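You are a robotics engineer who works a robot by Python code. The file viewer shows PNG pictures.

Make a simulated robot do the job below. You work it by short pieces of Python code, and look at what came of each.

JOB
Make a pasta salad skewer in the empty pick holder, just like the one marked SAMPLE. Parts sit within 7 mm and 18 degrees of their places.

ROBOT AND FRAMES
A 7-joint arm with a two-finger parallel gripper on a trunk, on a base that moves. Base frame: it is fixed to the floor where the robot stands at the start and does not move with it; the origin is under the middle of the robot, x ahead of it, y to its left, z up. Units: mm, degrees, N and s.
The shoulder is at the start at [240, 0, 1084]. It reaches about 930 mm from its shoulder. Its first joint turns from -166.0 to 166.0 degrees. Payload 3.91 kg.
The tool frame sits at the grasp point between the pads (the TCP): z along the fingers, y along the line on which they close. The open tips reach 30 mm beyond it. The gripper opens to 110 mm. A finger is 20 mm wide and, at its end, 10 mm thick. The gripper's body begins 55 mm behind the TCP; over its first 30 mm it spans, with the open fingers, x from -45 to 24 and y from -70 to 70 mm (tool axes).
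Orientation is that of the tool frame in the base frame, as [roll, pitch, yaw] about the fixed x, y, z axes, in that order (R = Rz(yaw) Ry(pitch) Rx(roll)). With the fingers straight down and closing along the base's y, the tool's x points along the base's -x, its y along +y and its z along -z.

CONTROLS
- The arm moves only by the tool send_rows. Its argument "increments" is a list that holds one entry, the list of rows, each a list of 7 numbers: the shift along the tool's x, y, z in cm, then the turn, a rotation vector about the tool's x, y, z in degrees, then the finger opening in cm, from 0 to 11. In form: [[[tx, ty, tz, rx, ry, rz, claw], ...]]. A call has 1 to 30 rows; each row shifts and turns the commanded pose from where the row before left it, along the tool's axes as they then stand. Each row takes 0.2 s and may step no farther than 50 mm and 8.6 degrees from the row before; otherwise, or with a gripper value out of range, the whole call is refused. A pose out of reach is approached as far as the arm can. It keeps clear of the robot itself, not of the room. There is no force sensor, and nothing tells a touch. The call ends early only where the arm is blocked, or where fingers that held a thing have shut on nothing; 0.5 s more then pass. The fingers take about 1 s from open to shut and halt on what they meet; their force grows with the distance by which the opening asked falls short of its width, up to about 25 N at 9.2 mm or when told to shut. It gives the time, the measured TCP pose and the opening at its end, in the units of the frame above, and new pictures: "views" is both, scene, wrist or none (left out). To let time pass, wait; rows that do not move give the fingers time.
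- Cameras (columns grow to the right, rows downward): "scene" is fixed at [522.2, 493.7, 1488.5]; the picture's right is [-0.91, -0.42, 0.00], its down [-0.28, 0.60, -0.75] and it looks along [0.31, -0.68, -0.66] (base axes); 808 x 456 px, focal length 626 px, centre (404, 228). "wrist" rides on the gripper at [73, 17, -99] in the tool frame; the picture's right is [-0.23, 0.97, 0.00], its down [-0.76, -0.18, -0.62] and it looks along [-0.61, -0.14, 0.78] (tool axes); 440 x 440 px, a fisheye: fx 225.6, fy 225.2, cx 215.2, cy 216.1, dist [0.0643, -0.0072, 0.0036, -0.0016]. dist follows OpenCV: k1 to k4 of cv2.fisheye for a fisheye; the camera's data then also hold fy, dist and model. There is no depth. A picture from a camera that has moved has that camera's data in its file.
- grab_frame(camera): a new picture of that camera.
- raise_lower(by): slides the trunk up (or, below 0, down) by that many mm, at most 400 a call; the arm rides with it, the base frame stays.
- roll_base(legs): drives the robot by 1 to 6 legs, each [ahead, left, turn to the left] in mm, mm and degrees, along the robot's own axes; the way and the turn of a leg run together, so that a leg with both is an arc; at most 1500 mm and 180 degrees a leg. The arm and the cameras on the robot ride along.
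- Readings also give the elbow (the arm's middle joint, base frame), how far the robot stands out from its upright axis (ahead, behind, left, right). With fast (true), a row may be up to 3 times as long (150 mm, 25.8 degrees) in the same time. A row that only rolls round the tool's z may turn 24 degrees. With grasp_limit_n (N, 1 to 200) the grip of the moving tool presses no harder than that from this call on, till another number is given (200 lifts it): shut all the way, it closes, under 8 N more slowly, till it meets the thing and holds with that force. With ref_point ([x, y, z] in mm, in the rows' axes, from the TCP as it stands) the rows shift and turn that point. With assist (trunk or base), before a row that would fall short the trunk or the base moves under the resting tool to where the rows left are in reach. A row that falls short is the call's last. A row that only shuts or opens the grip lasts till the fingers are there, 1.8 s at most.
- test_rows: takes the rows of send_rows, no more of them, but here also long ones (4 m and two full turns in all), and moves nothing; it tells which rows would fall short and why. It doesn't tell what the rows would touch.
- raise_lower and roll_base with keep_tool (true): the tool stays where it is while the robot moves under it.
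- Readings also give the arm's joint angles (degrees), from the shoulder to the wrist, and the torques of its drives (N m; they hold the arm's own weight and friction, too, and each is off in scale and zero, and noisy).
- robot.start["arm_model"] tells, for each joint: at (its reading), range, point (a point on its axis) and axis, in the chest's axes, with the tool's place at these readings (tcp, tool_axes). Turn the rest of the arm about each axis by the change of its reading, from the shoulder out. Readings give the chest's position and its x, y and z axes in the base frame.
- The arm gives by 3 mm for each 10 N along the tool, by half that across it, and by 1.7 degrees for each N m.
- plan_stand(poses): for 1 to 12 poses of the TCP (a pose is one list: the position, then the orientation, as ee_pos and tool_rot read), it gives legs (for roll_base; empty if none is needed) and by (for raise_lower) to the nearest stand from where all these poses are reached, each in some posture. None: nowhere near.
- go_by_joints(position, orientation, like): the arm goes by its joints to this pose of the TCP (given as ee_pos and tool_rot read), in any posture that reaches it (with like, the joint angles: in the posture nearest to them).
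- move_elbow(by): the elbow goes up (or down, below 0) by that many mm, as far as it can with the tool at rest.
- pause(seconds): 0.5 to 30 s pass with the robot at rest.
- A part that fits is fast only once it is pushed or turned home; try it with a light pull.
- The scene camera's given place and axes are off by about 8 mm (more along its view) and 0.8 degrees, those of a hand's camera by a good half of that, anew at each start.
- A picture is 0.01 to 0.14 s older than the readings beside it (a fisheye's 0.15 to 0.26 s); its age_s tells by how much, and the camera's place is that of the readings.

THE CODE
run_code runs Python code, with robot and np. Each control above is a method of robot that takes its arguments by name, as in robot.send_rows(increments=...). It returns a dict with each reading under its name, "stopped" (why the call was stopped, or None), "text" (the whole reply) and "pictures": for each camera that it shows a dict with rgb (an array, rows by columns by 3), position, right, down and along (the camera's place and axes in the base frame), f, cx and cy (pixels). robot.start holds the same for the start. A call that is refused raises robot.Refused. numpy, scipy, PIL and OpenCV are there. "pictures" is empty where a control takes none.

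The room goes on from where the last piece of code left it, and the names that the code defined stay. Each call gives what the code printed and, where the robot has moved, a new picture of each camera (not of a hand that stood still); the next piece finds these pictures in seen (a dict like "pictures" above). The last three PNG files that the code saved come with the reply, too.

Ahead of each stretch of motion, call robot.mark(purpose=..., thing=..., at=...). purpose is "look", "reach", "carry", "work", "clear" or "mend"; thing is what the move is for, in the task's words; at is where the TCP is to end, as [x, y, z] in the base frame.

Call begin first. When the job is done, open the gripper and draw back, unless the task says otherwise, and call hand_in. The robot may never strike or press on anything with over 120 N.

Request:
begin()

```text
The code runs in /workdir/runs/start0.
time: 0.0
ee_pos: [476.9, -342.9, 1117.8]
tool_rot: [180.0, 0.1, -179.9]
opening: 110.1
joint angles: [-7.3, 118.4, 72.2, 108.0, 57.4, 96.2, 72.9]
joint torques: [-1.22, 14.49, -8.92, -3.75, 0.01, -0.23, 0.06]
elbow: [551.7, 4.5, 1262.6]
trunk travel left (down, up): [-599.0, 84.0]
robot x, y, heading: [-0.6, -1.9, -0.0]
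stands out: [627.0, 340.0, 340.0, 412.0]
chest position: [139.3, -1.1, 1084.2]
chest axes: [[1.0, 0.0, 0.0], [0.0, 1.0, 0.0], [0.0, 0.0, 1.0]]
at 0 s; pictures: scene, wrist
```

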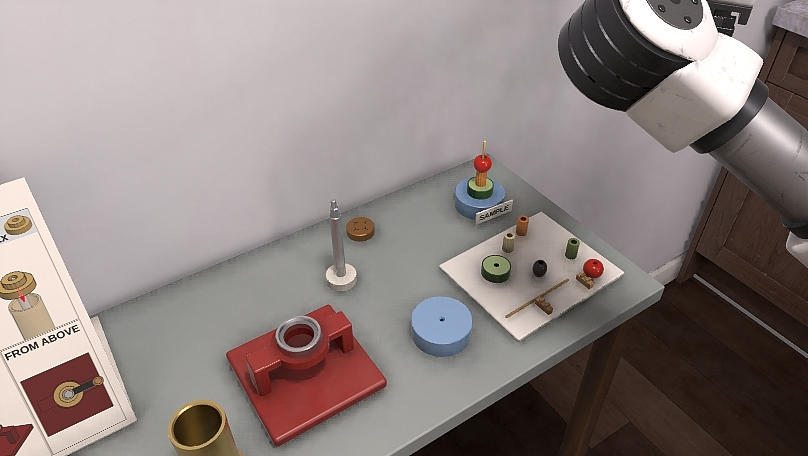

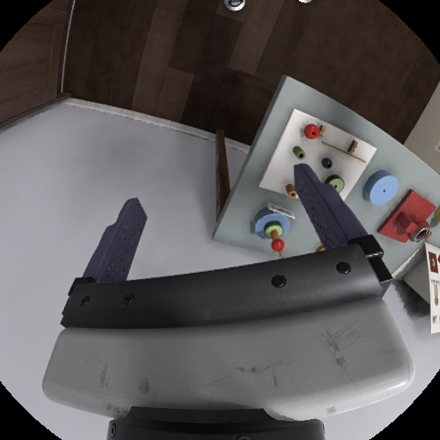

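```python
import json, cv2
from PIL import Image
S=robot.start
print(S.keys())
print(S['text'])
print(S['arm_model'])
for k,p in S['pictures'].items():
    print(k,{a:b for a,b in p.items() if a!='rgb'})
def crop(rgb,x0,y0,x1,y1,s,name):
    im=Image.fromarray(rgb[y0:y1,x0:x1]).resize(((x1-x0)*s,(y1-y0)*s),Image.BICUBIC)
    im.save(name)
sc=S['pictures']['scene']; wr=S['pictures']['wrist']
crop(sc['rgb'],400,125,640,365,5,'a.png')
crop(sc['rgb'],440,130,530,230,10,'b.png')
crop(wr['rgb'],230,90,420,280,6,'c.png')
```

```text
dict_keys(['stopped', 'text', 'time', 'ee_pos', 'tool_rot', 'opening', 'joint angles', 'joint torques', 'elbow', 'trunk travel left (down, up)', 'robot x, y, heading', 'stands out', 'chest position', 'chest axes', 'pictures', 'arm_model'])
time: 0.0
ee_pos: [476.9, -342.9, 1117.8]
tool_rot: [180.0, 0.1, -179.9]
opening: 110.1
joint angles: [-7.3, 118.4, 72.2, 108.0, 57.4, 96.2, 72.9]
joint torques: [-1.22, 14.49, -8.92, -3.75, 0.01, -0.23, 0.06]
elbow: [551.7, 4.5, 1262.6]
trunk travel left (down, up): [-599.0, 84.0]
robot x, y, heading: [-0.6, -1.9, -0.0]
stands out: [627.0, 340.0, 340.0, 412.0]
chest position: [139.3, -1.1, 1084.2]
chest axes: [[1.0, 0.0, 0.0], [0.0, 1.0, 0.0], [0.0, 0.0, 1.0]]
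{'at': [-7.33, 118.39, 72.16, 108.03, 57.41, 96.23, 72.92], 'range': [[-164.0, 164.0], [-66.0, 124.0], [-147.0, 147.0], [2.0, 147.0], [-164.0, 164.0], [-115.0, 115.0], [-172.0, 172.0]], 'point': [[100.0, 0.0, 100.0], [100.0, 0.0, 0.0], [194.2, 12.1, 51.3], [413.3, 6.5, 180.7], [408.7, -109.7, 212.1], [337.3, -342.3, 238.9], [337.3, -342.4, 168.9]], 'axis': [[0.0, 0.0, -1.0], [0.1277, -0.9918, 0.0], [0.8726, 0.1123, 0.4754], [0.488, -0.2462, -0.8374], [-0.2919, -0.9502, 0.1092], [0.9559, -0.2936, 0.0002], [0.0, -0.0007, -1.0]], 'slides': [False, False, False, False, False, False, False], 'tcp': [337.3, -342.5, 33.9], 'tool_axes': [[-1.0, -0.0001, 0.0], [-0.0001, 1.0, -0.0007], [0.0, -0.0007, -1.0]]}
scene {'position': array([ 522.2,  493.7, 1488.5]), 'right': array([-0.9092, -0.4163,  0.    ]), 'down': array([-0.2763,  0.6035, -0.748 ]), 'along': array([ 0.3114, -0.6801, -0.6637]), 'f': 626.4, 'cx': 404.0, 'cy': 228.0, 'age_s': 0.083}
wrist {'position': array([ 404.6, -326.7, 1214.9]), 'right': array([ 2.272e-01,  9.739e-01, -3.000e-04]), 'down': array([ 0.7611, -0.1773,  0.6239]), 'along': array([ 0.6075, -0.142 , -0.7815]), 'f': 225.6, 'cx': 215.2, 'cy': 216.1, 'fy': 225.2, 'dist': array([ 0.0643, -0.0072,  0.0036, -0.0016]), 'model': 'fisheye', 'age_s': 0.196}
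at 0 s; pictures: a.png, b.png, c.png
```

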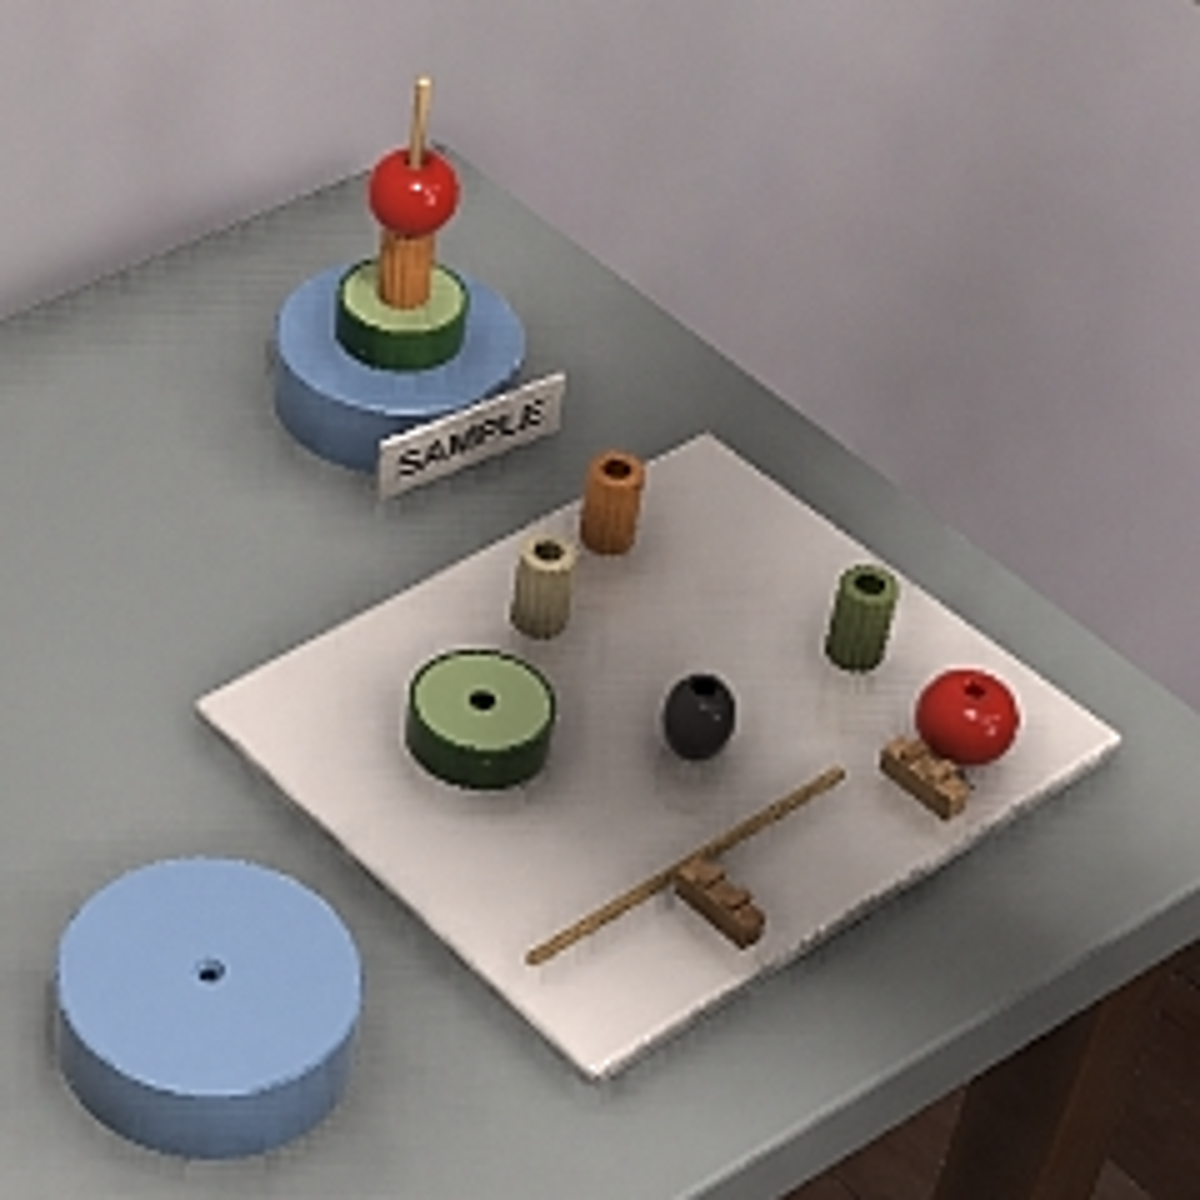

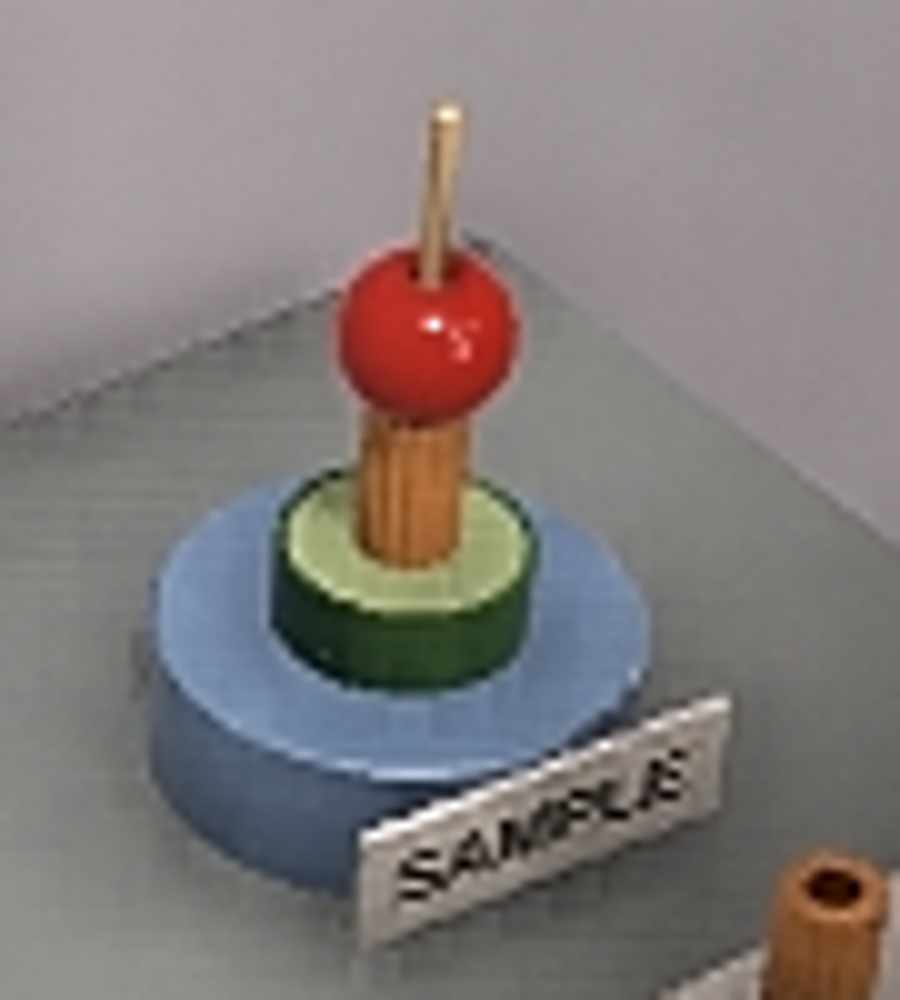

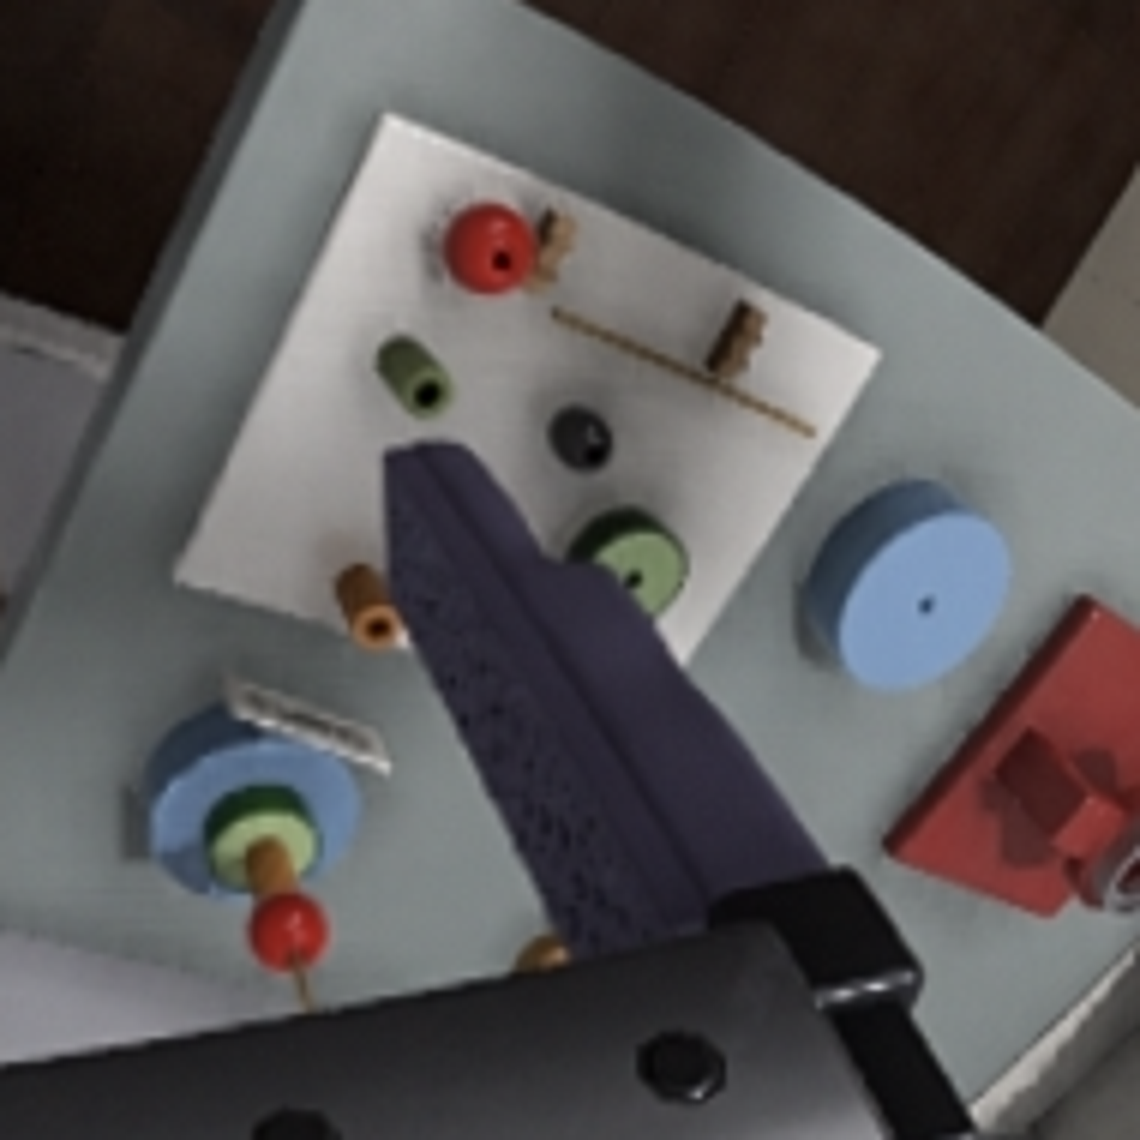

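```python
from scipy.spatial.transform import Rotation as Rot
from scipy.optimize import least_squares
np.set_printoptions(precision=2,suppress=True,linewidth=160)
def camR(p): return np.stack([p['right'],p['down'],p['along']],1)
def ray_c(p,uv):
    u,v=uv
    if p.get('model')=='fisheye':
        x=(u-p['cx'])/p['f']; y=(v-p['cy'])/p['fy']; td=np.hypot(x,y); k=p['dist']; t=td
        for i in range(20):
            t=td/(1+k[0]*t**2+k[1]*t**4+k[2]*t**6+k[3]*t**8)
        s=np.sin(t)/max(td,1e-9)
        return np.array([x*s,y*s,np.cos(t)])
    d=np.array([(u-p['cx'])/p['f'],(v-p['cy'])/p['f'],1]); return d/np.linalg.norm(d)
def ray(p,uv):
    d=camR(p)@ray_c(p,uv); return np.array(p['position'],float),d/np.linalg.norm(d)
def proj(p,X):
    X=np.asarray(X,float)
    c=(X-p['position'])@camR(p)
    if p.get('model')=='fisheye':
        r=np.hypot(c[...,0],c[...,1]); t=np.arctan2(r,c[...,2]); k=p['dist']
        td=t*(1+k[0]*t**2+k[1]*t**4+k[2]*t**6+k[3]*t**8)
        return np.stack([p['cx']+p['f']*td*c[...,0]/r,p['cy']+p['fy']*td*c[...,1]/r],-1)
    return np.stack([p['cx']+p['f']*c[...,0]/c[...,2],p['cy']+p['f']*c[...,1]/c[...,2]],-1)
def tri(obs):
    A=np.zeros((3,3));b=np.zeros(3);L=[]
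    for p,uv in obs:
        o,d=ray(p,uv);M=np.eye(3)-np.outer(d,d);A+=M;b+=M@o;L.append((o,M))
    X=np.linalg.solve(A,b)
    return X,np.array([np.linalg.norm(M@(X-o)) for o,M in L])
def onz(p,uv,z):
    o,d=ray(p,uv);return o+d*(z-o[2])/d[2]
# continuous coords with pixel centres at integers -> subtract .5
A=lambda x,y:(400+x/5-.5,125+y/5-.5)
C=lambda x,y:(230+x/6-.5,90+y/6-.5)
pts={'hole':(A(209,970),C(926,605)),'cuc':(A(482,700),C(632,579)),'orange':(A(617,468),C(376,627)),'green':(A(870,583),C(427,393)),
'tom':(A(975,690),C(501,260)),'olive':(A(704,686),C(594,452)),'pickA':(A(530,961),C(815,434)),'pickB':(A(843,772),C(553,313)),
'bc1':(A(1121,738),C(386,114)),'bc2':(A(597,1075),C(881,352)),'bc3':(A(706,433),C(176,578)),'stom':(A(414,193),C(289,931)),'tomc':(A(968,717),C(490,248))}
for k,(a,c) in pts.items():
    print(k,*tri([(sc,a),(wr,c)]))
```

```text
hole [700.39 -14.45 852.96] [0.81 0.81]
cuc [ 667.01 -141.05  851.88] [0.98 0.98]
orange [ 657.06 -236.6   867.98] [1.56 1.56]
green [ 576.87 -218.2   868.76] [0.32 0.32]
tom [ 541.1  -192.93  863.5 ] [1.55 1.55]
olive [ 609.57 -162.74  862.24] [0.47 0.47]
pickA [628.56 -66.49 837.84] [0.76 0.76]
pickB [ 569.02 -168.07  841.58] [1.59 1.59]
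bc1 [ 500.45 -216.11  840.67] [2.74 2.74]
bc2 [602.1  -40.29 833.82] [1.55 1.55]
bc3 [ 641.85 -295.48  842.38] [1.4 1.4]
stom [ 740.38 -279.64  914.65] [3.71 3.71]
tomc [ 540.96 -192.29  853.33] [1.59 1.59]
at 0 s; pictures: none, as the robot has not moved
```

```python
import time
def grab(cam,n=6):
    ps=[robot.grab_frame(camera=cam) for i in range(n)]
    p=dict(ps[-1]['pictures'][cam]); st=np.stack([q['pictures'][cam]['rgb'].astype(float) for q in ps])
    p['avg']=st.mean(0); p['rgb']=np.clip(p['avg']+.5,0,255).astype(np.uint8); p['sd']=st.std(0).mean(); p['reply']=ps[-1]
    return p
s0=grab('scene');w0=grab('wrist')
print(s0['sd'],w0['sd'],w0['reply']['text'],w0['position'],s0['position'])
crop(s0['rgb'],495,265,585,330,13,'a.png')
crop(w0['rgb'],310,120,380,175,16,'b.png')
```

```text
0.7096116567315162 2.848025019757827 taken [ 404.6 -326.7 1214.9] [ 522.2  493.7 1488.5]
at 0 s; pictures: a.png, b.png
```

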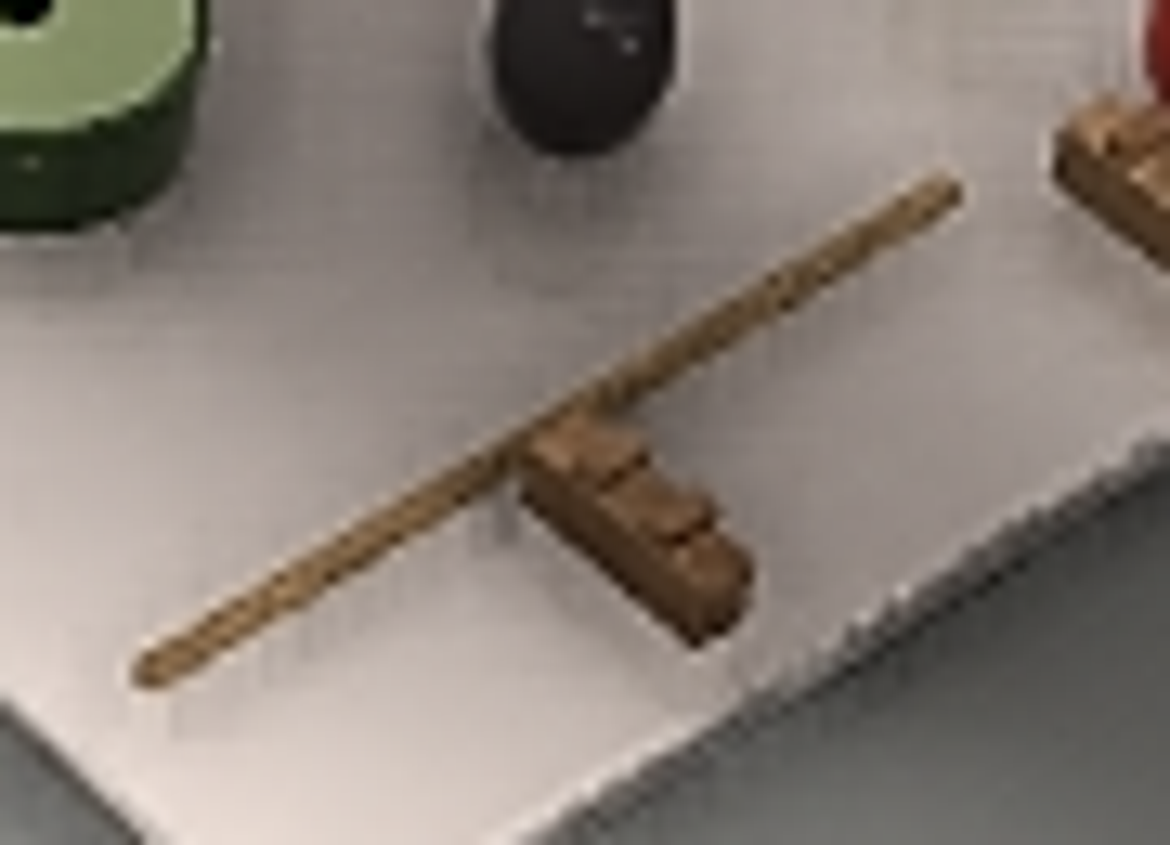

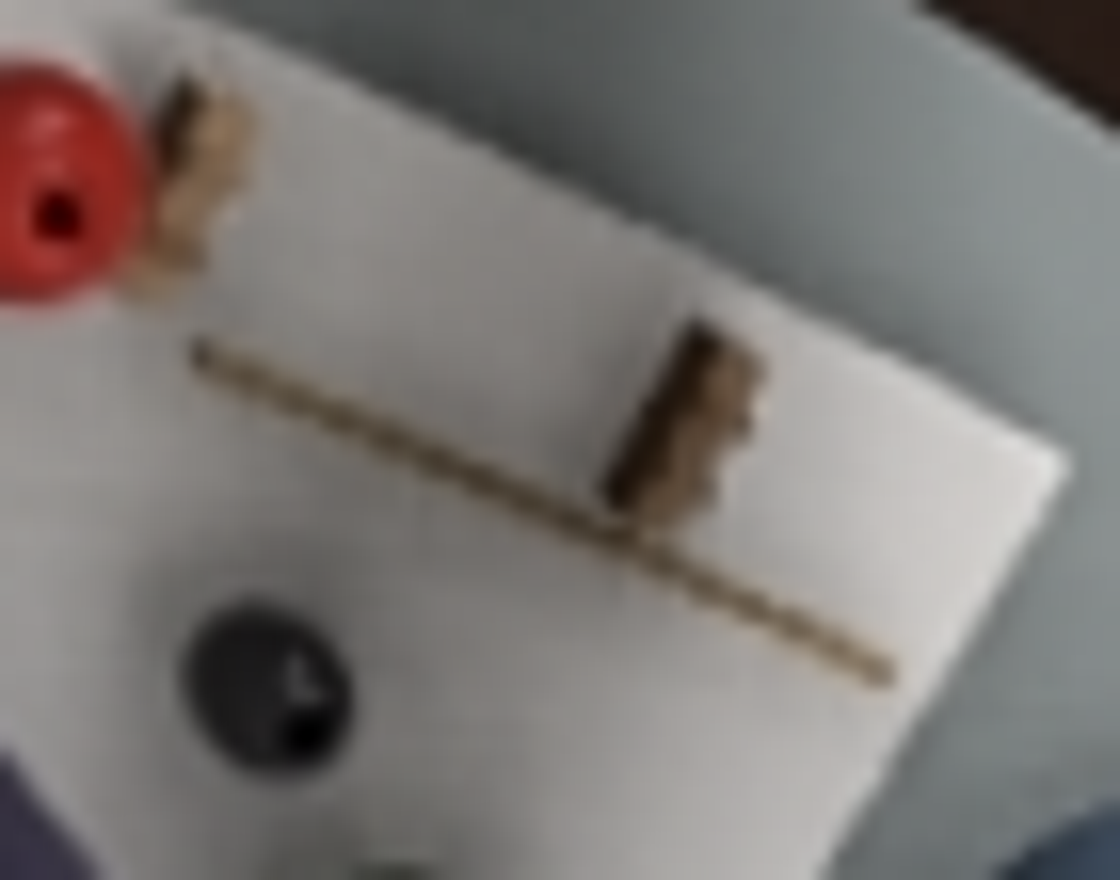

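```python
from scipy.spatial.transform import Slerp
AM=S['arm_model']
def fk(q,chest=None,allpts=False):
    R=np.eye(3);t=np.zeros(3);P=[]
    for i in range(7):
        a=np.array(AM['axis'][i]);a=a/np.linalg.norm(a);p=np.array(AM['point'][i])
        P.append(R@p+t)
        Ri=Rot.from_rotvec(a*np.radians(q[i]-AM['at'][i])).as_matrix()
        t=t+R@(p-Ri@p);R=R@Ri
    c=np.array(S['chest position'] if chest is None else chest)
    pos=R@np.array(AM['tcp'])+t+c; Rt=R@np.array(AM['tool_axes']).T
    if allpts: return pos,Rt,np.array(P)+c
    return pos,Rt
lo,hi=np.array(AM['range']).T
def ik(pos,R,q0,chest=None,w=0.02):
    def f(q):
        p,Rq=fk(q,chest)
        return np.r_[p-pos,200*Rot.from_matrix(Rq@R.T).as_rotvec(),w*(q-q0)]
    r=least_squares(f,np.clip(q0,lo+1e-3,hi-1e-3),bounds=(lo,hi))
    return r.x,np.linalg.norm(r.fun[:6])
def ori(az,t):
    az,t=np.radians([az,t]);h=np.array([np.cos(az),np.sin(az),0]);Z=np.array([0,0,1.])
    z=np.sin(t)*h-np.cos(t)*Z;x=np.cos(t)*h+np.sin(t)*Z
    return np.stack([x,np.cross(z,x),z],1)
def pose(r): return np.array(r['ee_pos'],float),Rot.from_euler('xyz',r['tool_rot'],degrees=True).as_matrix()
def rows_from(start,seq):
    p,R=start;rows=[]
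    for p2,R2,g in seq:
        rows.append([*(R.T@(p2-p)/10),*np.degrees(Rot.from_matrix(R.T@R2).as_rotvec()),g/10]);p,R=p2,R2
    return [[float(x) for x in r] for r in rows]
def line(a,b,g0,g1,step=30,rstep=6,ease=True,n=None):
    (p,R),(p2,R2)=a,b
    rv=Rot.from_matrix(R.T@R2).as_rotvec()
    if n is None: n=max(1,int(np.ceil(max(np.linalg.norm(p2-p)/step,np.degrees(np.linalg.norm(rv))/rstep)*(1.25 if ease else 1))))
    out=[]
    for i in range(1,n+1):
        s=i/n
        if ease: s=.5*s+.5*(3*s*s-2*s**3)
        out.append((p+(p2-p)*s,R@Rot.from_rotvec(rv*s).as_matrix(),g0+(g1-g0)*s))
    return out
def sim(seq,q,chest=None):
    q=np.array(q,float);m=0
    for p,R,g in seq:
        q,e=ik(p,R,q,chest);m=max(m,e)
    return q,m
cur=pose(S)
Rg=ori(239.6,40);G=np.array([614.4,-90.6,842]);Pg=G-Rg[:,2]*27
q1,e=sim(line(cur,(Pg,Rg),110,30),S['joint angles']);print(q1,e,fk(q1,allpts=True)[2])
for az in (240,210,190):
    Ri=ori(az,-50);Pi=np.array([700,-14,930])-Ri[:,2]*27
    q2,e=sim(line((Pg,Rg),(Pi,Ri),0,0),q1);print(az,q2,e,fk(q2,allpts=True)[2][[3,5]])
for az in (240,270,300,330,360):
    Rc=ori(az,30);Pc=np.array([667,-141,845])-Rc[:,2]*22
    q3,e=sim(line((Pg,Rg),(Pc,Rc),0,0),q1);print('cuc',az,q3,e,fk(q3,allpts=True)[2][[3,5]])
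print(robot.test_rows(increments=[rows_from(cur,line(cur,(Pg,Rg),110,30))])['text'])
```

```text
[-62.09  80.98  93.8  112.89  61.65  76.9   73.84] 0.0007857605283423286 [[ 239.3    -1.1  1184.2 ]
 [ 239.3    -1.1  1084.2 ]
 [ 289.22   93.1  1067.25]
 [ 436.65  296.32 1025.49]
 [ 536.02  228.49 1019.53]
 [ 689.81   38.05 1019.72]
 [ 667.09   -0.78  966.1 ]]
240 [-31.75 119.81 109.27 122.62 101.65 100.57  33.63] 0.0008191757606980554 [[ 527.37  138.   1253.08]
 [ 611.11 -167.87 1079.15]]
210 [-47.47 117.09 102.41 138.11 123.43  89.23  53.27] 0.0008871118452523429 [[ 483.67  214.35 1241.43]
 [ 546.07 -102.81 1079.14]]
190 [-61.84 109.39  97.7  144.09 136.12  77.21  74.42] 0.0009956709242088496 [[ 431.12  283.17 1199.31]
 [ 524.97  -44.81 1079.13]]
cuc 240 [-48.41  86.19  93.42 106.35  67.37  74.41  66.19] 0.0006333156603851649 [[ 503.95  244.13 1058.24]
 [ 723.7   -42.67 1041.58]]
cuc 270 [-55.44  89.35  96.25 118.14  78.04  58.56  32.13] 0.0019060309335990344 [[ 472.37  275.43 1076.31]
 [ 666.96  -27.47 1041.57]]
cuc 300 [-57.38  92.52  98.48 128.62 100.42  52.5  -14.14] 0.002975325234531454 [[ 462.67  283.23 1094.86]
 [ 610.22  -42.67 1041.56]]
cuc 330 [-53.18  88.57  97.17 134.69 121.09  68.3  -57.55] 0.0037934384376910463 [[ 482.94  265.95 1070.83]
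 [ 568.69  -84.21 1041.57]]
cuc 360 [-43.44  84.2   95.24 133.94 127.8   90.61 -90.51] 0.003975338929166831 [[ 523.27  219.46 1044.62]
 [ 553.49 -140.96 1041.58]]
every row is in reach
at 0 s; pictures: scene, wrist
```

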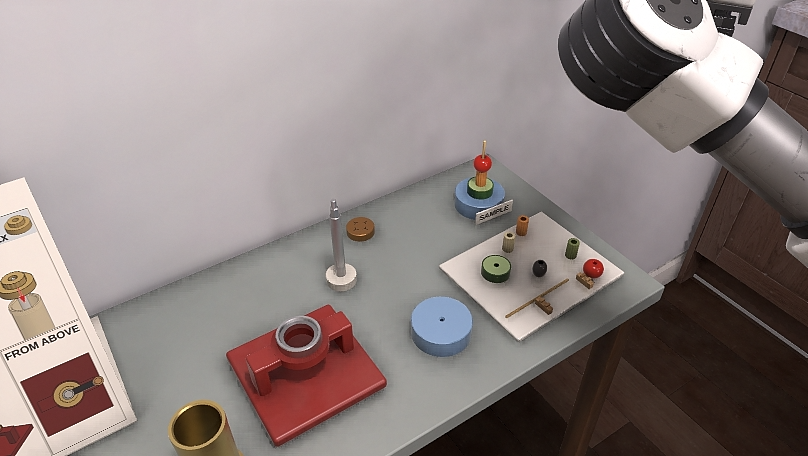

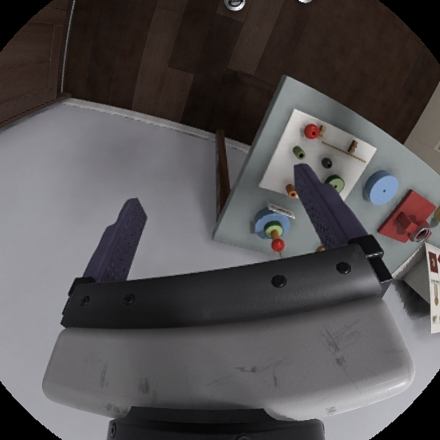

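```python
for k,uv,z in [('pin',(341,280),830),('cup',(205,470),830),('card',(134,424),830),('card2',(98,318),830),('tablecorner',(662,290),830),('tc2',(487,155),830),('red',(386,383),835),('front',(400,455),830)]:
    print(k,onz(sc,uv,z))
VIEWS=[dict(name='start',r=S,w=w0,s=s0)]
CMD=[pose(S),110.]
LAST=[S]
def go(seq,name=None,**kw):
    r=None
    while seq:
        part,seq=seq[:30],seq[30:]
        r=robot.send_rows(increments=[rows_from(CMD[0],part)],**kw)
        CMD[0]=(part[-1][0].copy(),part[-1][1].copy());CMD[1]=part[-1][2];LAST[0]=r
        if r['stopped']: print('STOPPED',r['stopped']);break
    p,R=pose(r)
    print('t',r['time'],'pos',p,'err',p-CMD[0][0],'rot err',np.degrees(Rot.from_matrix(R@CMD[0][1].T).as_rotvec()),'open',r['opening'])
    print(' q',r['joint angles'],'tq',r['joint torques'],'elbow',r['elbow'],'chest',r['chest position'])
    if name: snap(name)
    return r
def snap(name):
    VIEWS.append(dict(name=name,r=LAST[0],w=grab('wrist'),s=grab('scene',3),cmd=CMD[0]))
Pre=Pg+np.array([0,0,55.])
path=line(CMD[0],(Pre,Rg),110,26,n=18,ease=False)
robot.mark(purpose='reach',thing='pick',at=[float(x) for x in Pg])
r=go(path[:9],'way1')
print(r['text'])
```

```text
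pin [866.88 -39.9  830.  ]
cup [863.31 276.18 830.  ]
card [974.65 264.98 830.  ]
card2 [1133.46  160.66  830.  ]
tablecorner [ 441.49 -213.09  830.  ]
tc2 [ 777.05 -426.43  830.  ]
red [729.43  94.26 835.  ]
front [675.12 170.54 830.  ]
t 2.3 pos [ 548.7 -208.4 1016.8] err [-1.34  0.87 -0.94] rot err [-0.13  0.09  0.03] open 68.4
 q [-37.4, 95.5, 72.8, 121.4, 60.5, 87.8, 63.5] tq [-0.76, 15.78, -9.35, -1.76, -0.3, -0.39, 0.02] elbow [545.1, 191.4, 1129.5] chest [139.2, -1.1, 1083.9]
time: 2.3
ee_pos: [548.7, -208.4, 1016.8]
tool_rot: [-174.2, -20.0, -152.1]
opening: 68.4
joint angles: [-37.4, 95.5, 72.8, 121.4, 60.5, 87.8, 63.5]
joint torques: [-0.76, 15.78, -9.35, -1.76, -0.3, -0.39, 0.02]
elbow: [545.1, 191.4, 1129.5]
joints allow a turn about the tool's z of: [120.0, -250.0]
trunk travel left (down, up): [-599.0, 84.0]
robot x, y, heading: [-0.6, -1.9, -0.0]
stands out: [648.0, 340.0, 340.0, 340.0]
chest position: [139.2, -1.1, 1083.9]
chest axes: [[1.0, -0.0001, 0.0002], [0.0001, 1.0, 0.0], [-0.0002, 0.0, 1.0]]
at 2 s; pictures: scene, wrist
```

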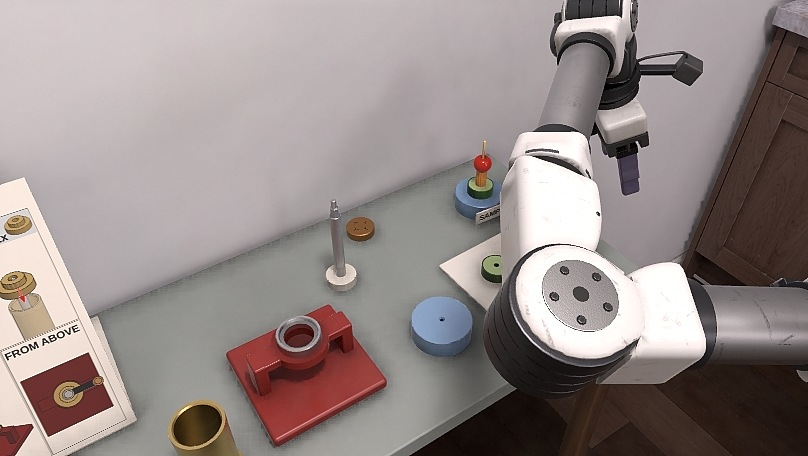

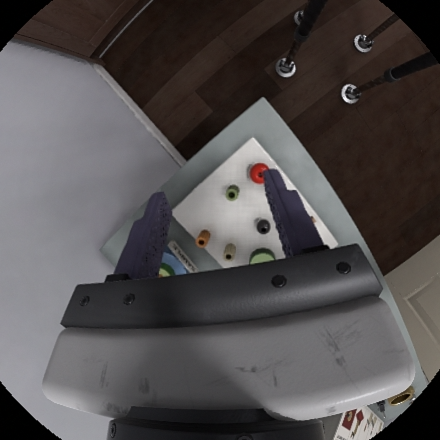

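```python
r=go(path[9:14],'way2')
for V in VIEWS:
    p,R=pose(V['r']);w=V['w']
    print(V['name'],R.T@(w['position']-p),np.degrees(Rot.from_matrix(R.T@camR(w)).as_rotvec()), fk(V['r']['joint angles'],V['r']['chest position'])[0]-p, V['s']['position'])
crop(VIEWS[-1]['w']['rgb'],110,80,350,300,5,'a.png')
```

```text
t 3.8 pos [ 591.5 -135.6  960.2] err [ 0.82 -0.58 -1.95] rot err [-0.06 -0.05  0.06] open 45.0
 q [-52.1, 85.1, 79.0, 119.8, 61.6, 85.3, 65.2] tq [-1.04, 15.54, -9.65, 0.66, -0.45, -0.62, 0.04] elbow [486.0, 263.3, 1060.5] chest [139.3, -1.3, 1083.8]
start [ 72.1   16.33 -97.23] [-27.31 -34.55  98.84] [-0.3  -0.93  0.21] [ 522.2  493.7 1488.5]
way1 [  73.16   15.89 -100.  ] [-27.37 -34.46  98.8 ] [ 0.16 -1.26  1.12] [ 522.2  493.7 1488.5]
way2 [ 73.02  17.71 -99.19] [-27.44 -34.6   98.73] [-1.37 -0.64  0.71] [ 522.2  493.7 1488.5]
at 4 s; pictures: scene, wrist, a.png
```

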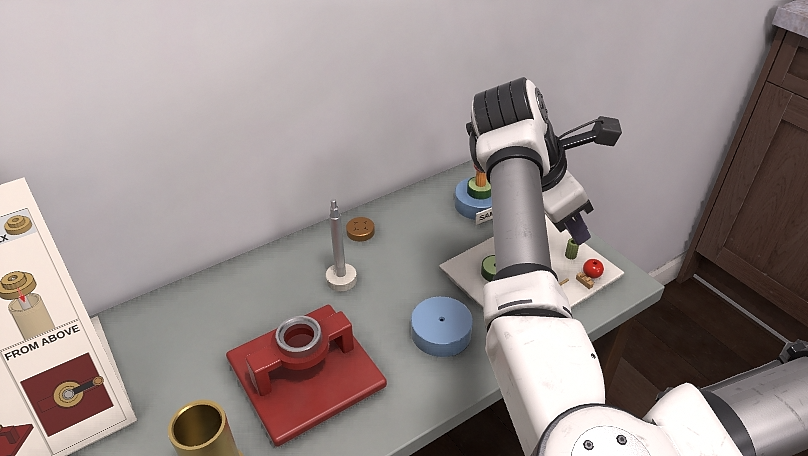

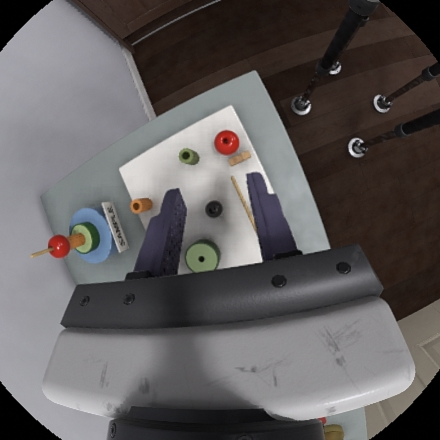

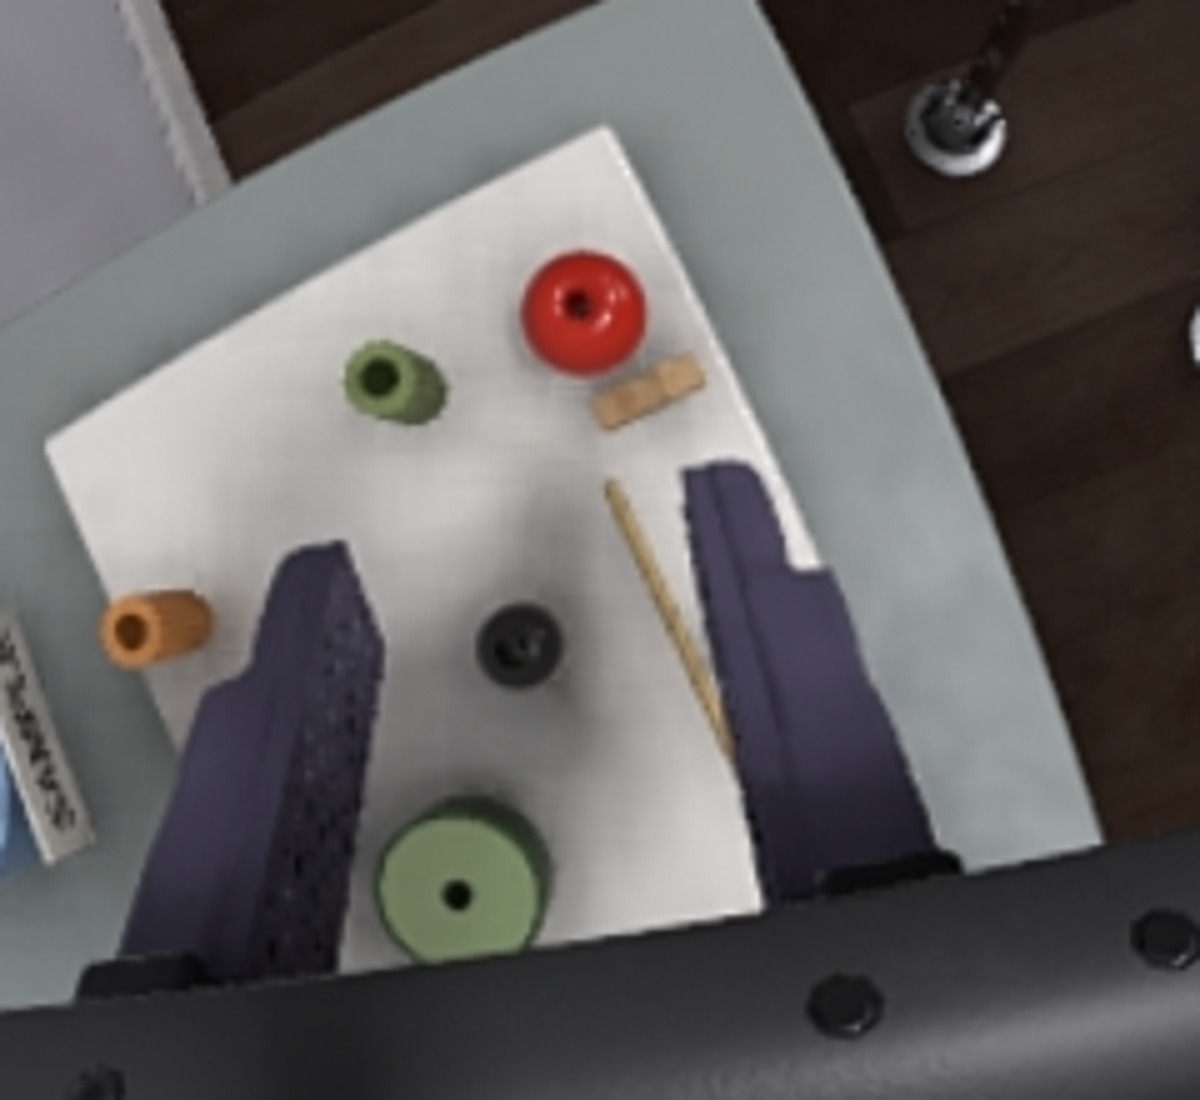

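```python
c0=np.array([73,17,-99.])
def cmpv():
  for V in VIEWS:
    p,R=pose(V['r']);w=V['w'];pf,Rf=fk(V['r']['joint angles'],V['r']['chest position'])
    pc=w['position']-R@c0
    cm=V.get('cmd',pose(S))
    print(V['name'],'read-cmd',p-cm[0],'fk-cmd',pf-cm[0],'cam-cmd',pc-cm[0],'cam-fk',pc-pf,'Rcam/fk',np.degrees(Rot.from_matrix(Rf.T@camR(w)).as_rotvec()),'Rcam/cmd',np.degrees(Rot.from_matrix(cm[1].T@camR(w)).as_rotvec()))
cmpv()
print(seen['wrist']['position'],VIEWS[-1]['w']['position'])
crop(VIEWS[1]['w']['rgb'],110,80,350,300,5,'a.png')
crop(VIEWS[2]['w']['rgb'],20,180,140,290,9,'b.png')
```

```text
start read-cmd [0. 0. 0.] fk-cmd [-0.3  -0.93  0.21] cam-cmd [ 0.9  -0.67 -1.77] cam-fk [ 1.2   0.26 -1.98] Rcam/fk [-27.46 -34.58  98.78] Rcam/cmd [-27.31 -34.55  98.84]
way1 read-cmd [-1.34  0.87 -0.94] fk-cmd [-1.18 -0.4   0.18] cam-cmd [-0.67  0.09  0.15] cam-fk [ 0.51  0.48 -0.03] Rcam/fk [-27.36 -34.45  98.84] Rcam/cmd [-27.19 -34.42  98.78]
way2 read-cmd [ 0.82 -0.58 -1.95] fk-cmd [-0.54 -1.22 -1.24] cam-cmd [ 0.36 -0.02 -1.83] cam-fk [ 0.9   1.2  -0.58] Rcam/fk [-27.51 -34.71  98.75] Rcam/cmd [-27.37 -34.67  98.68]
[ 565.6 -125.6 1081.5] [ 565.6 -125.6 1081.5]
at 4 s; pictures: a.png, b.png
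```

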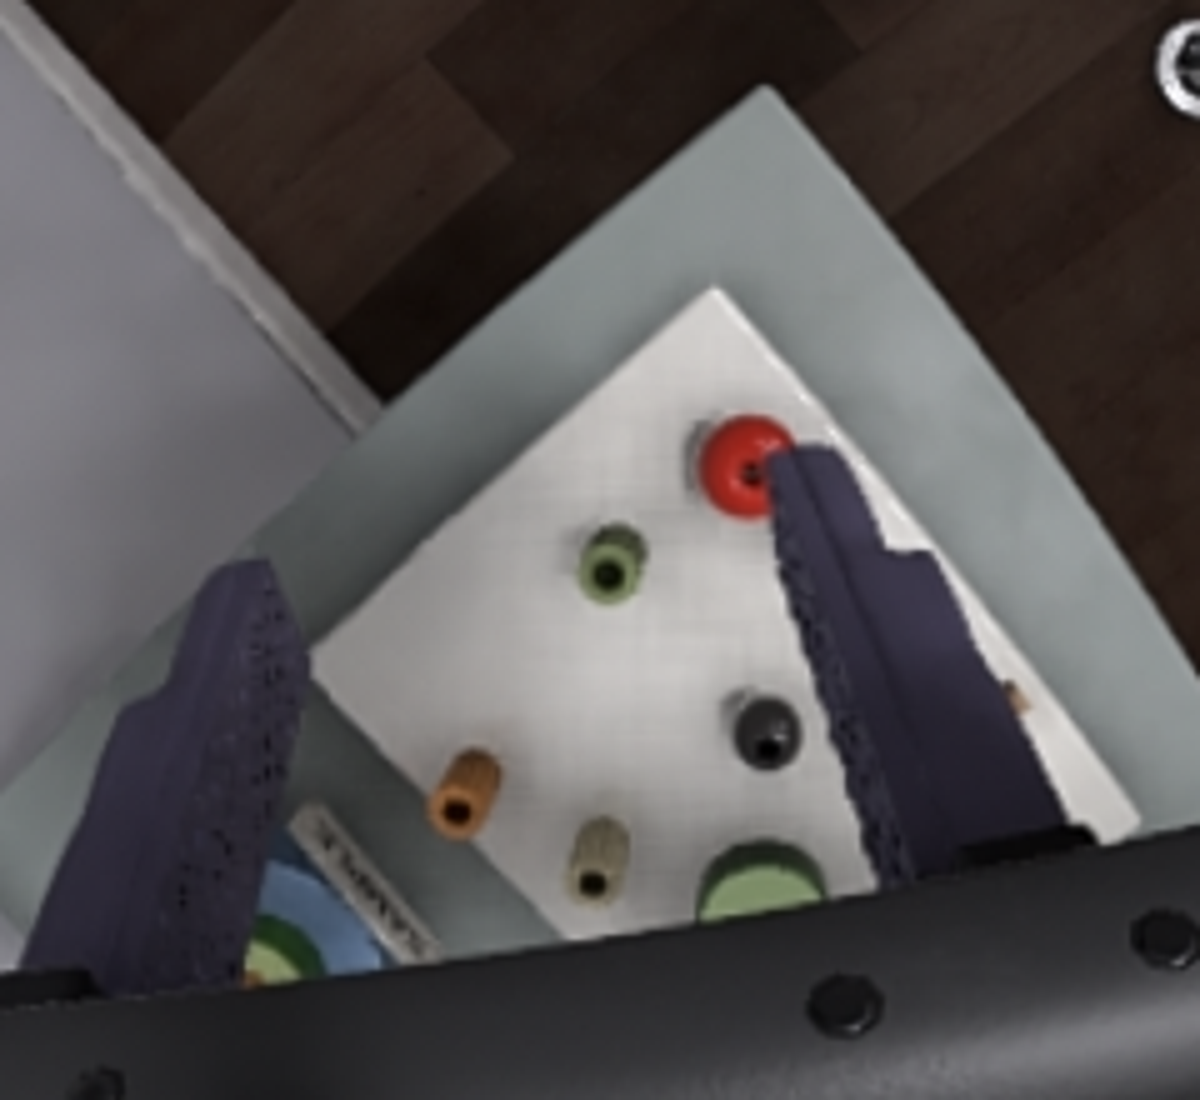

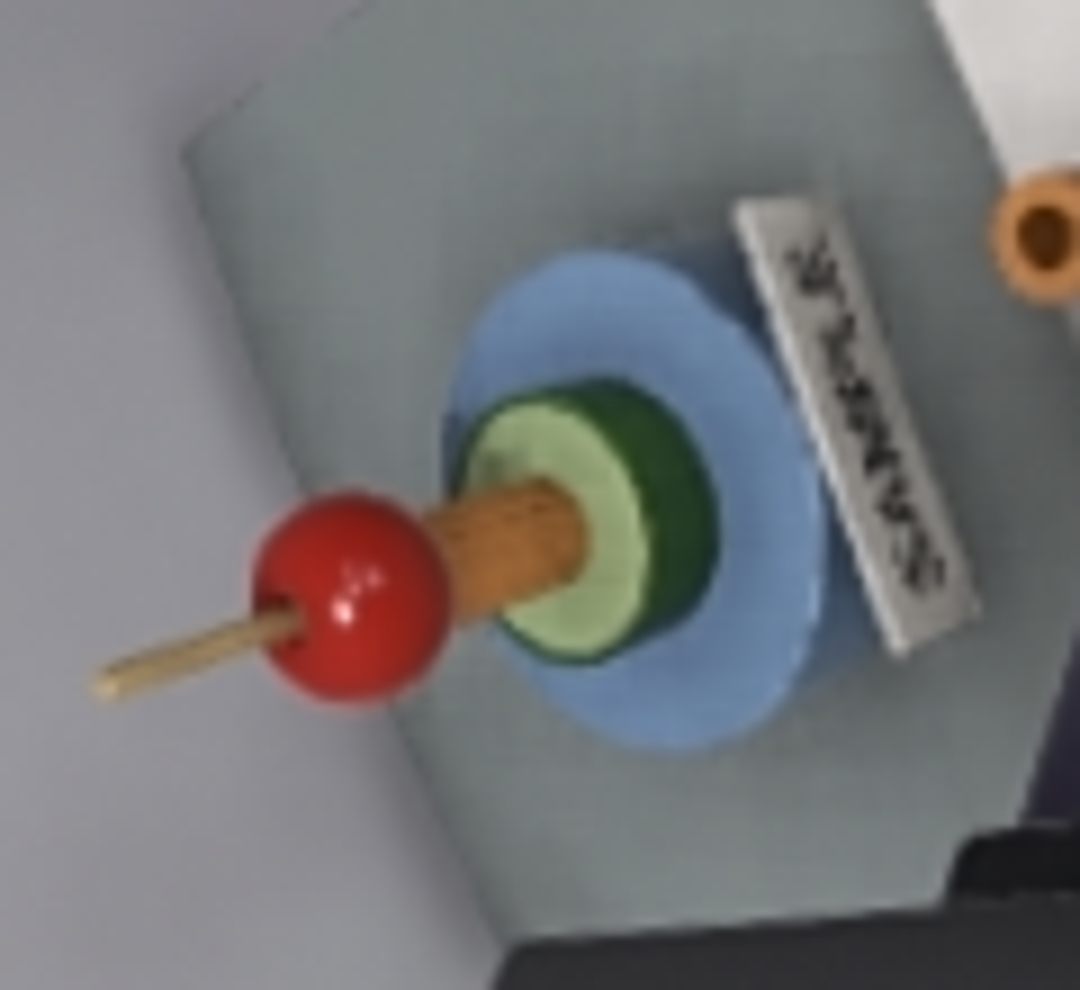

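```python
r=go(path[14:],'pre')
cmpv()
crop(VIEWS[-1]['w']['rgb'],90,50,330,290,5,'a.png')
```

```text
t 5.0 pos [623.8 -75.9 916.9] err [ 0.62 -0.27 -0.78] rot err [-0.21  0.04 -0.14] open 26.4
 q [-61.3, 78.3, 83.8, 113.8, 61.1, 85.0, 67.7] tq [-0.81, 16.62, -9.83, 1.39, -0.81, -0.42, 0.03] elbow [437.7, 294.6, 1012.9] chest [139.3, -1.2, 1083.8]
start read-cmd [0. 0. 0.] fk-cmd [-0.3  -0.93  0.21] cam-cmd [ 0.9  -0.67 -1.77] cam-fk [ 1.2   0.26 -1.98] Rcam/fk [-27.46 -34.58  98.78] Rcam/cmd [-27.31 -34.55  98.84]
way1 read-cmd [-1.34  0.87 -0.94] fk-cmd [-1.18 -0.4   0.18] cam-cmd [-0.67  0.09  0.15] cam-fk [ 0.51  0.48 -0.03] Rcam/fk [-27.36 -34.45  98.84] Rcam/cmd [-27.19 -34.42  98.78]
way2 read-cmd [ 0.82 -0.58 -1.95] fk-cmd [-0.54 -1.22 -1.24] cam-cmd [ 0.36 -0.02 -1.83] cam-fk [ 0.9   1.2  -0.58] Rcam/fk [-27.51 -34.71  98.75] Rcam/cmd [-27.37 -34.67  98.68]
pre read-cmd [ 0.62 -0.27 -0.78] fk-cmd [-0.2  -0.84 -0.63] cam-cmd [ 0.56 -1.5  -2.09] cam-fk [ 0.77 -0.67 -1.46] Rcam/fk [-27.41 -34.42  98.73] Rcam/cmd [-27.28 -34.38  98.94]
at 5 s; pictures: scene, wrist, a.png
```

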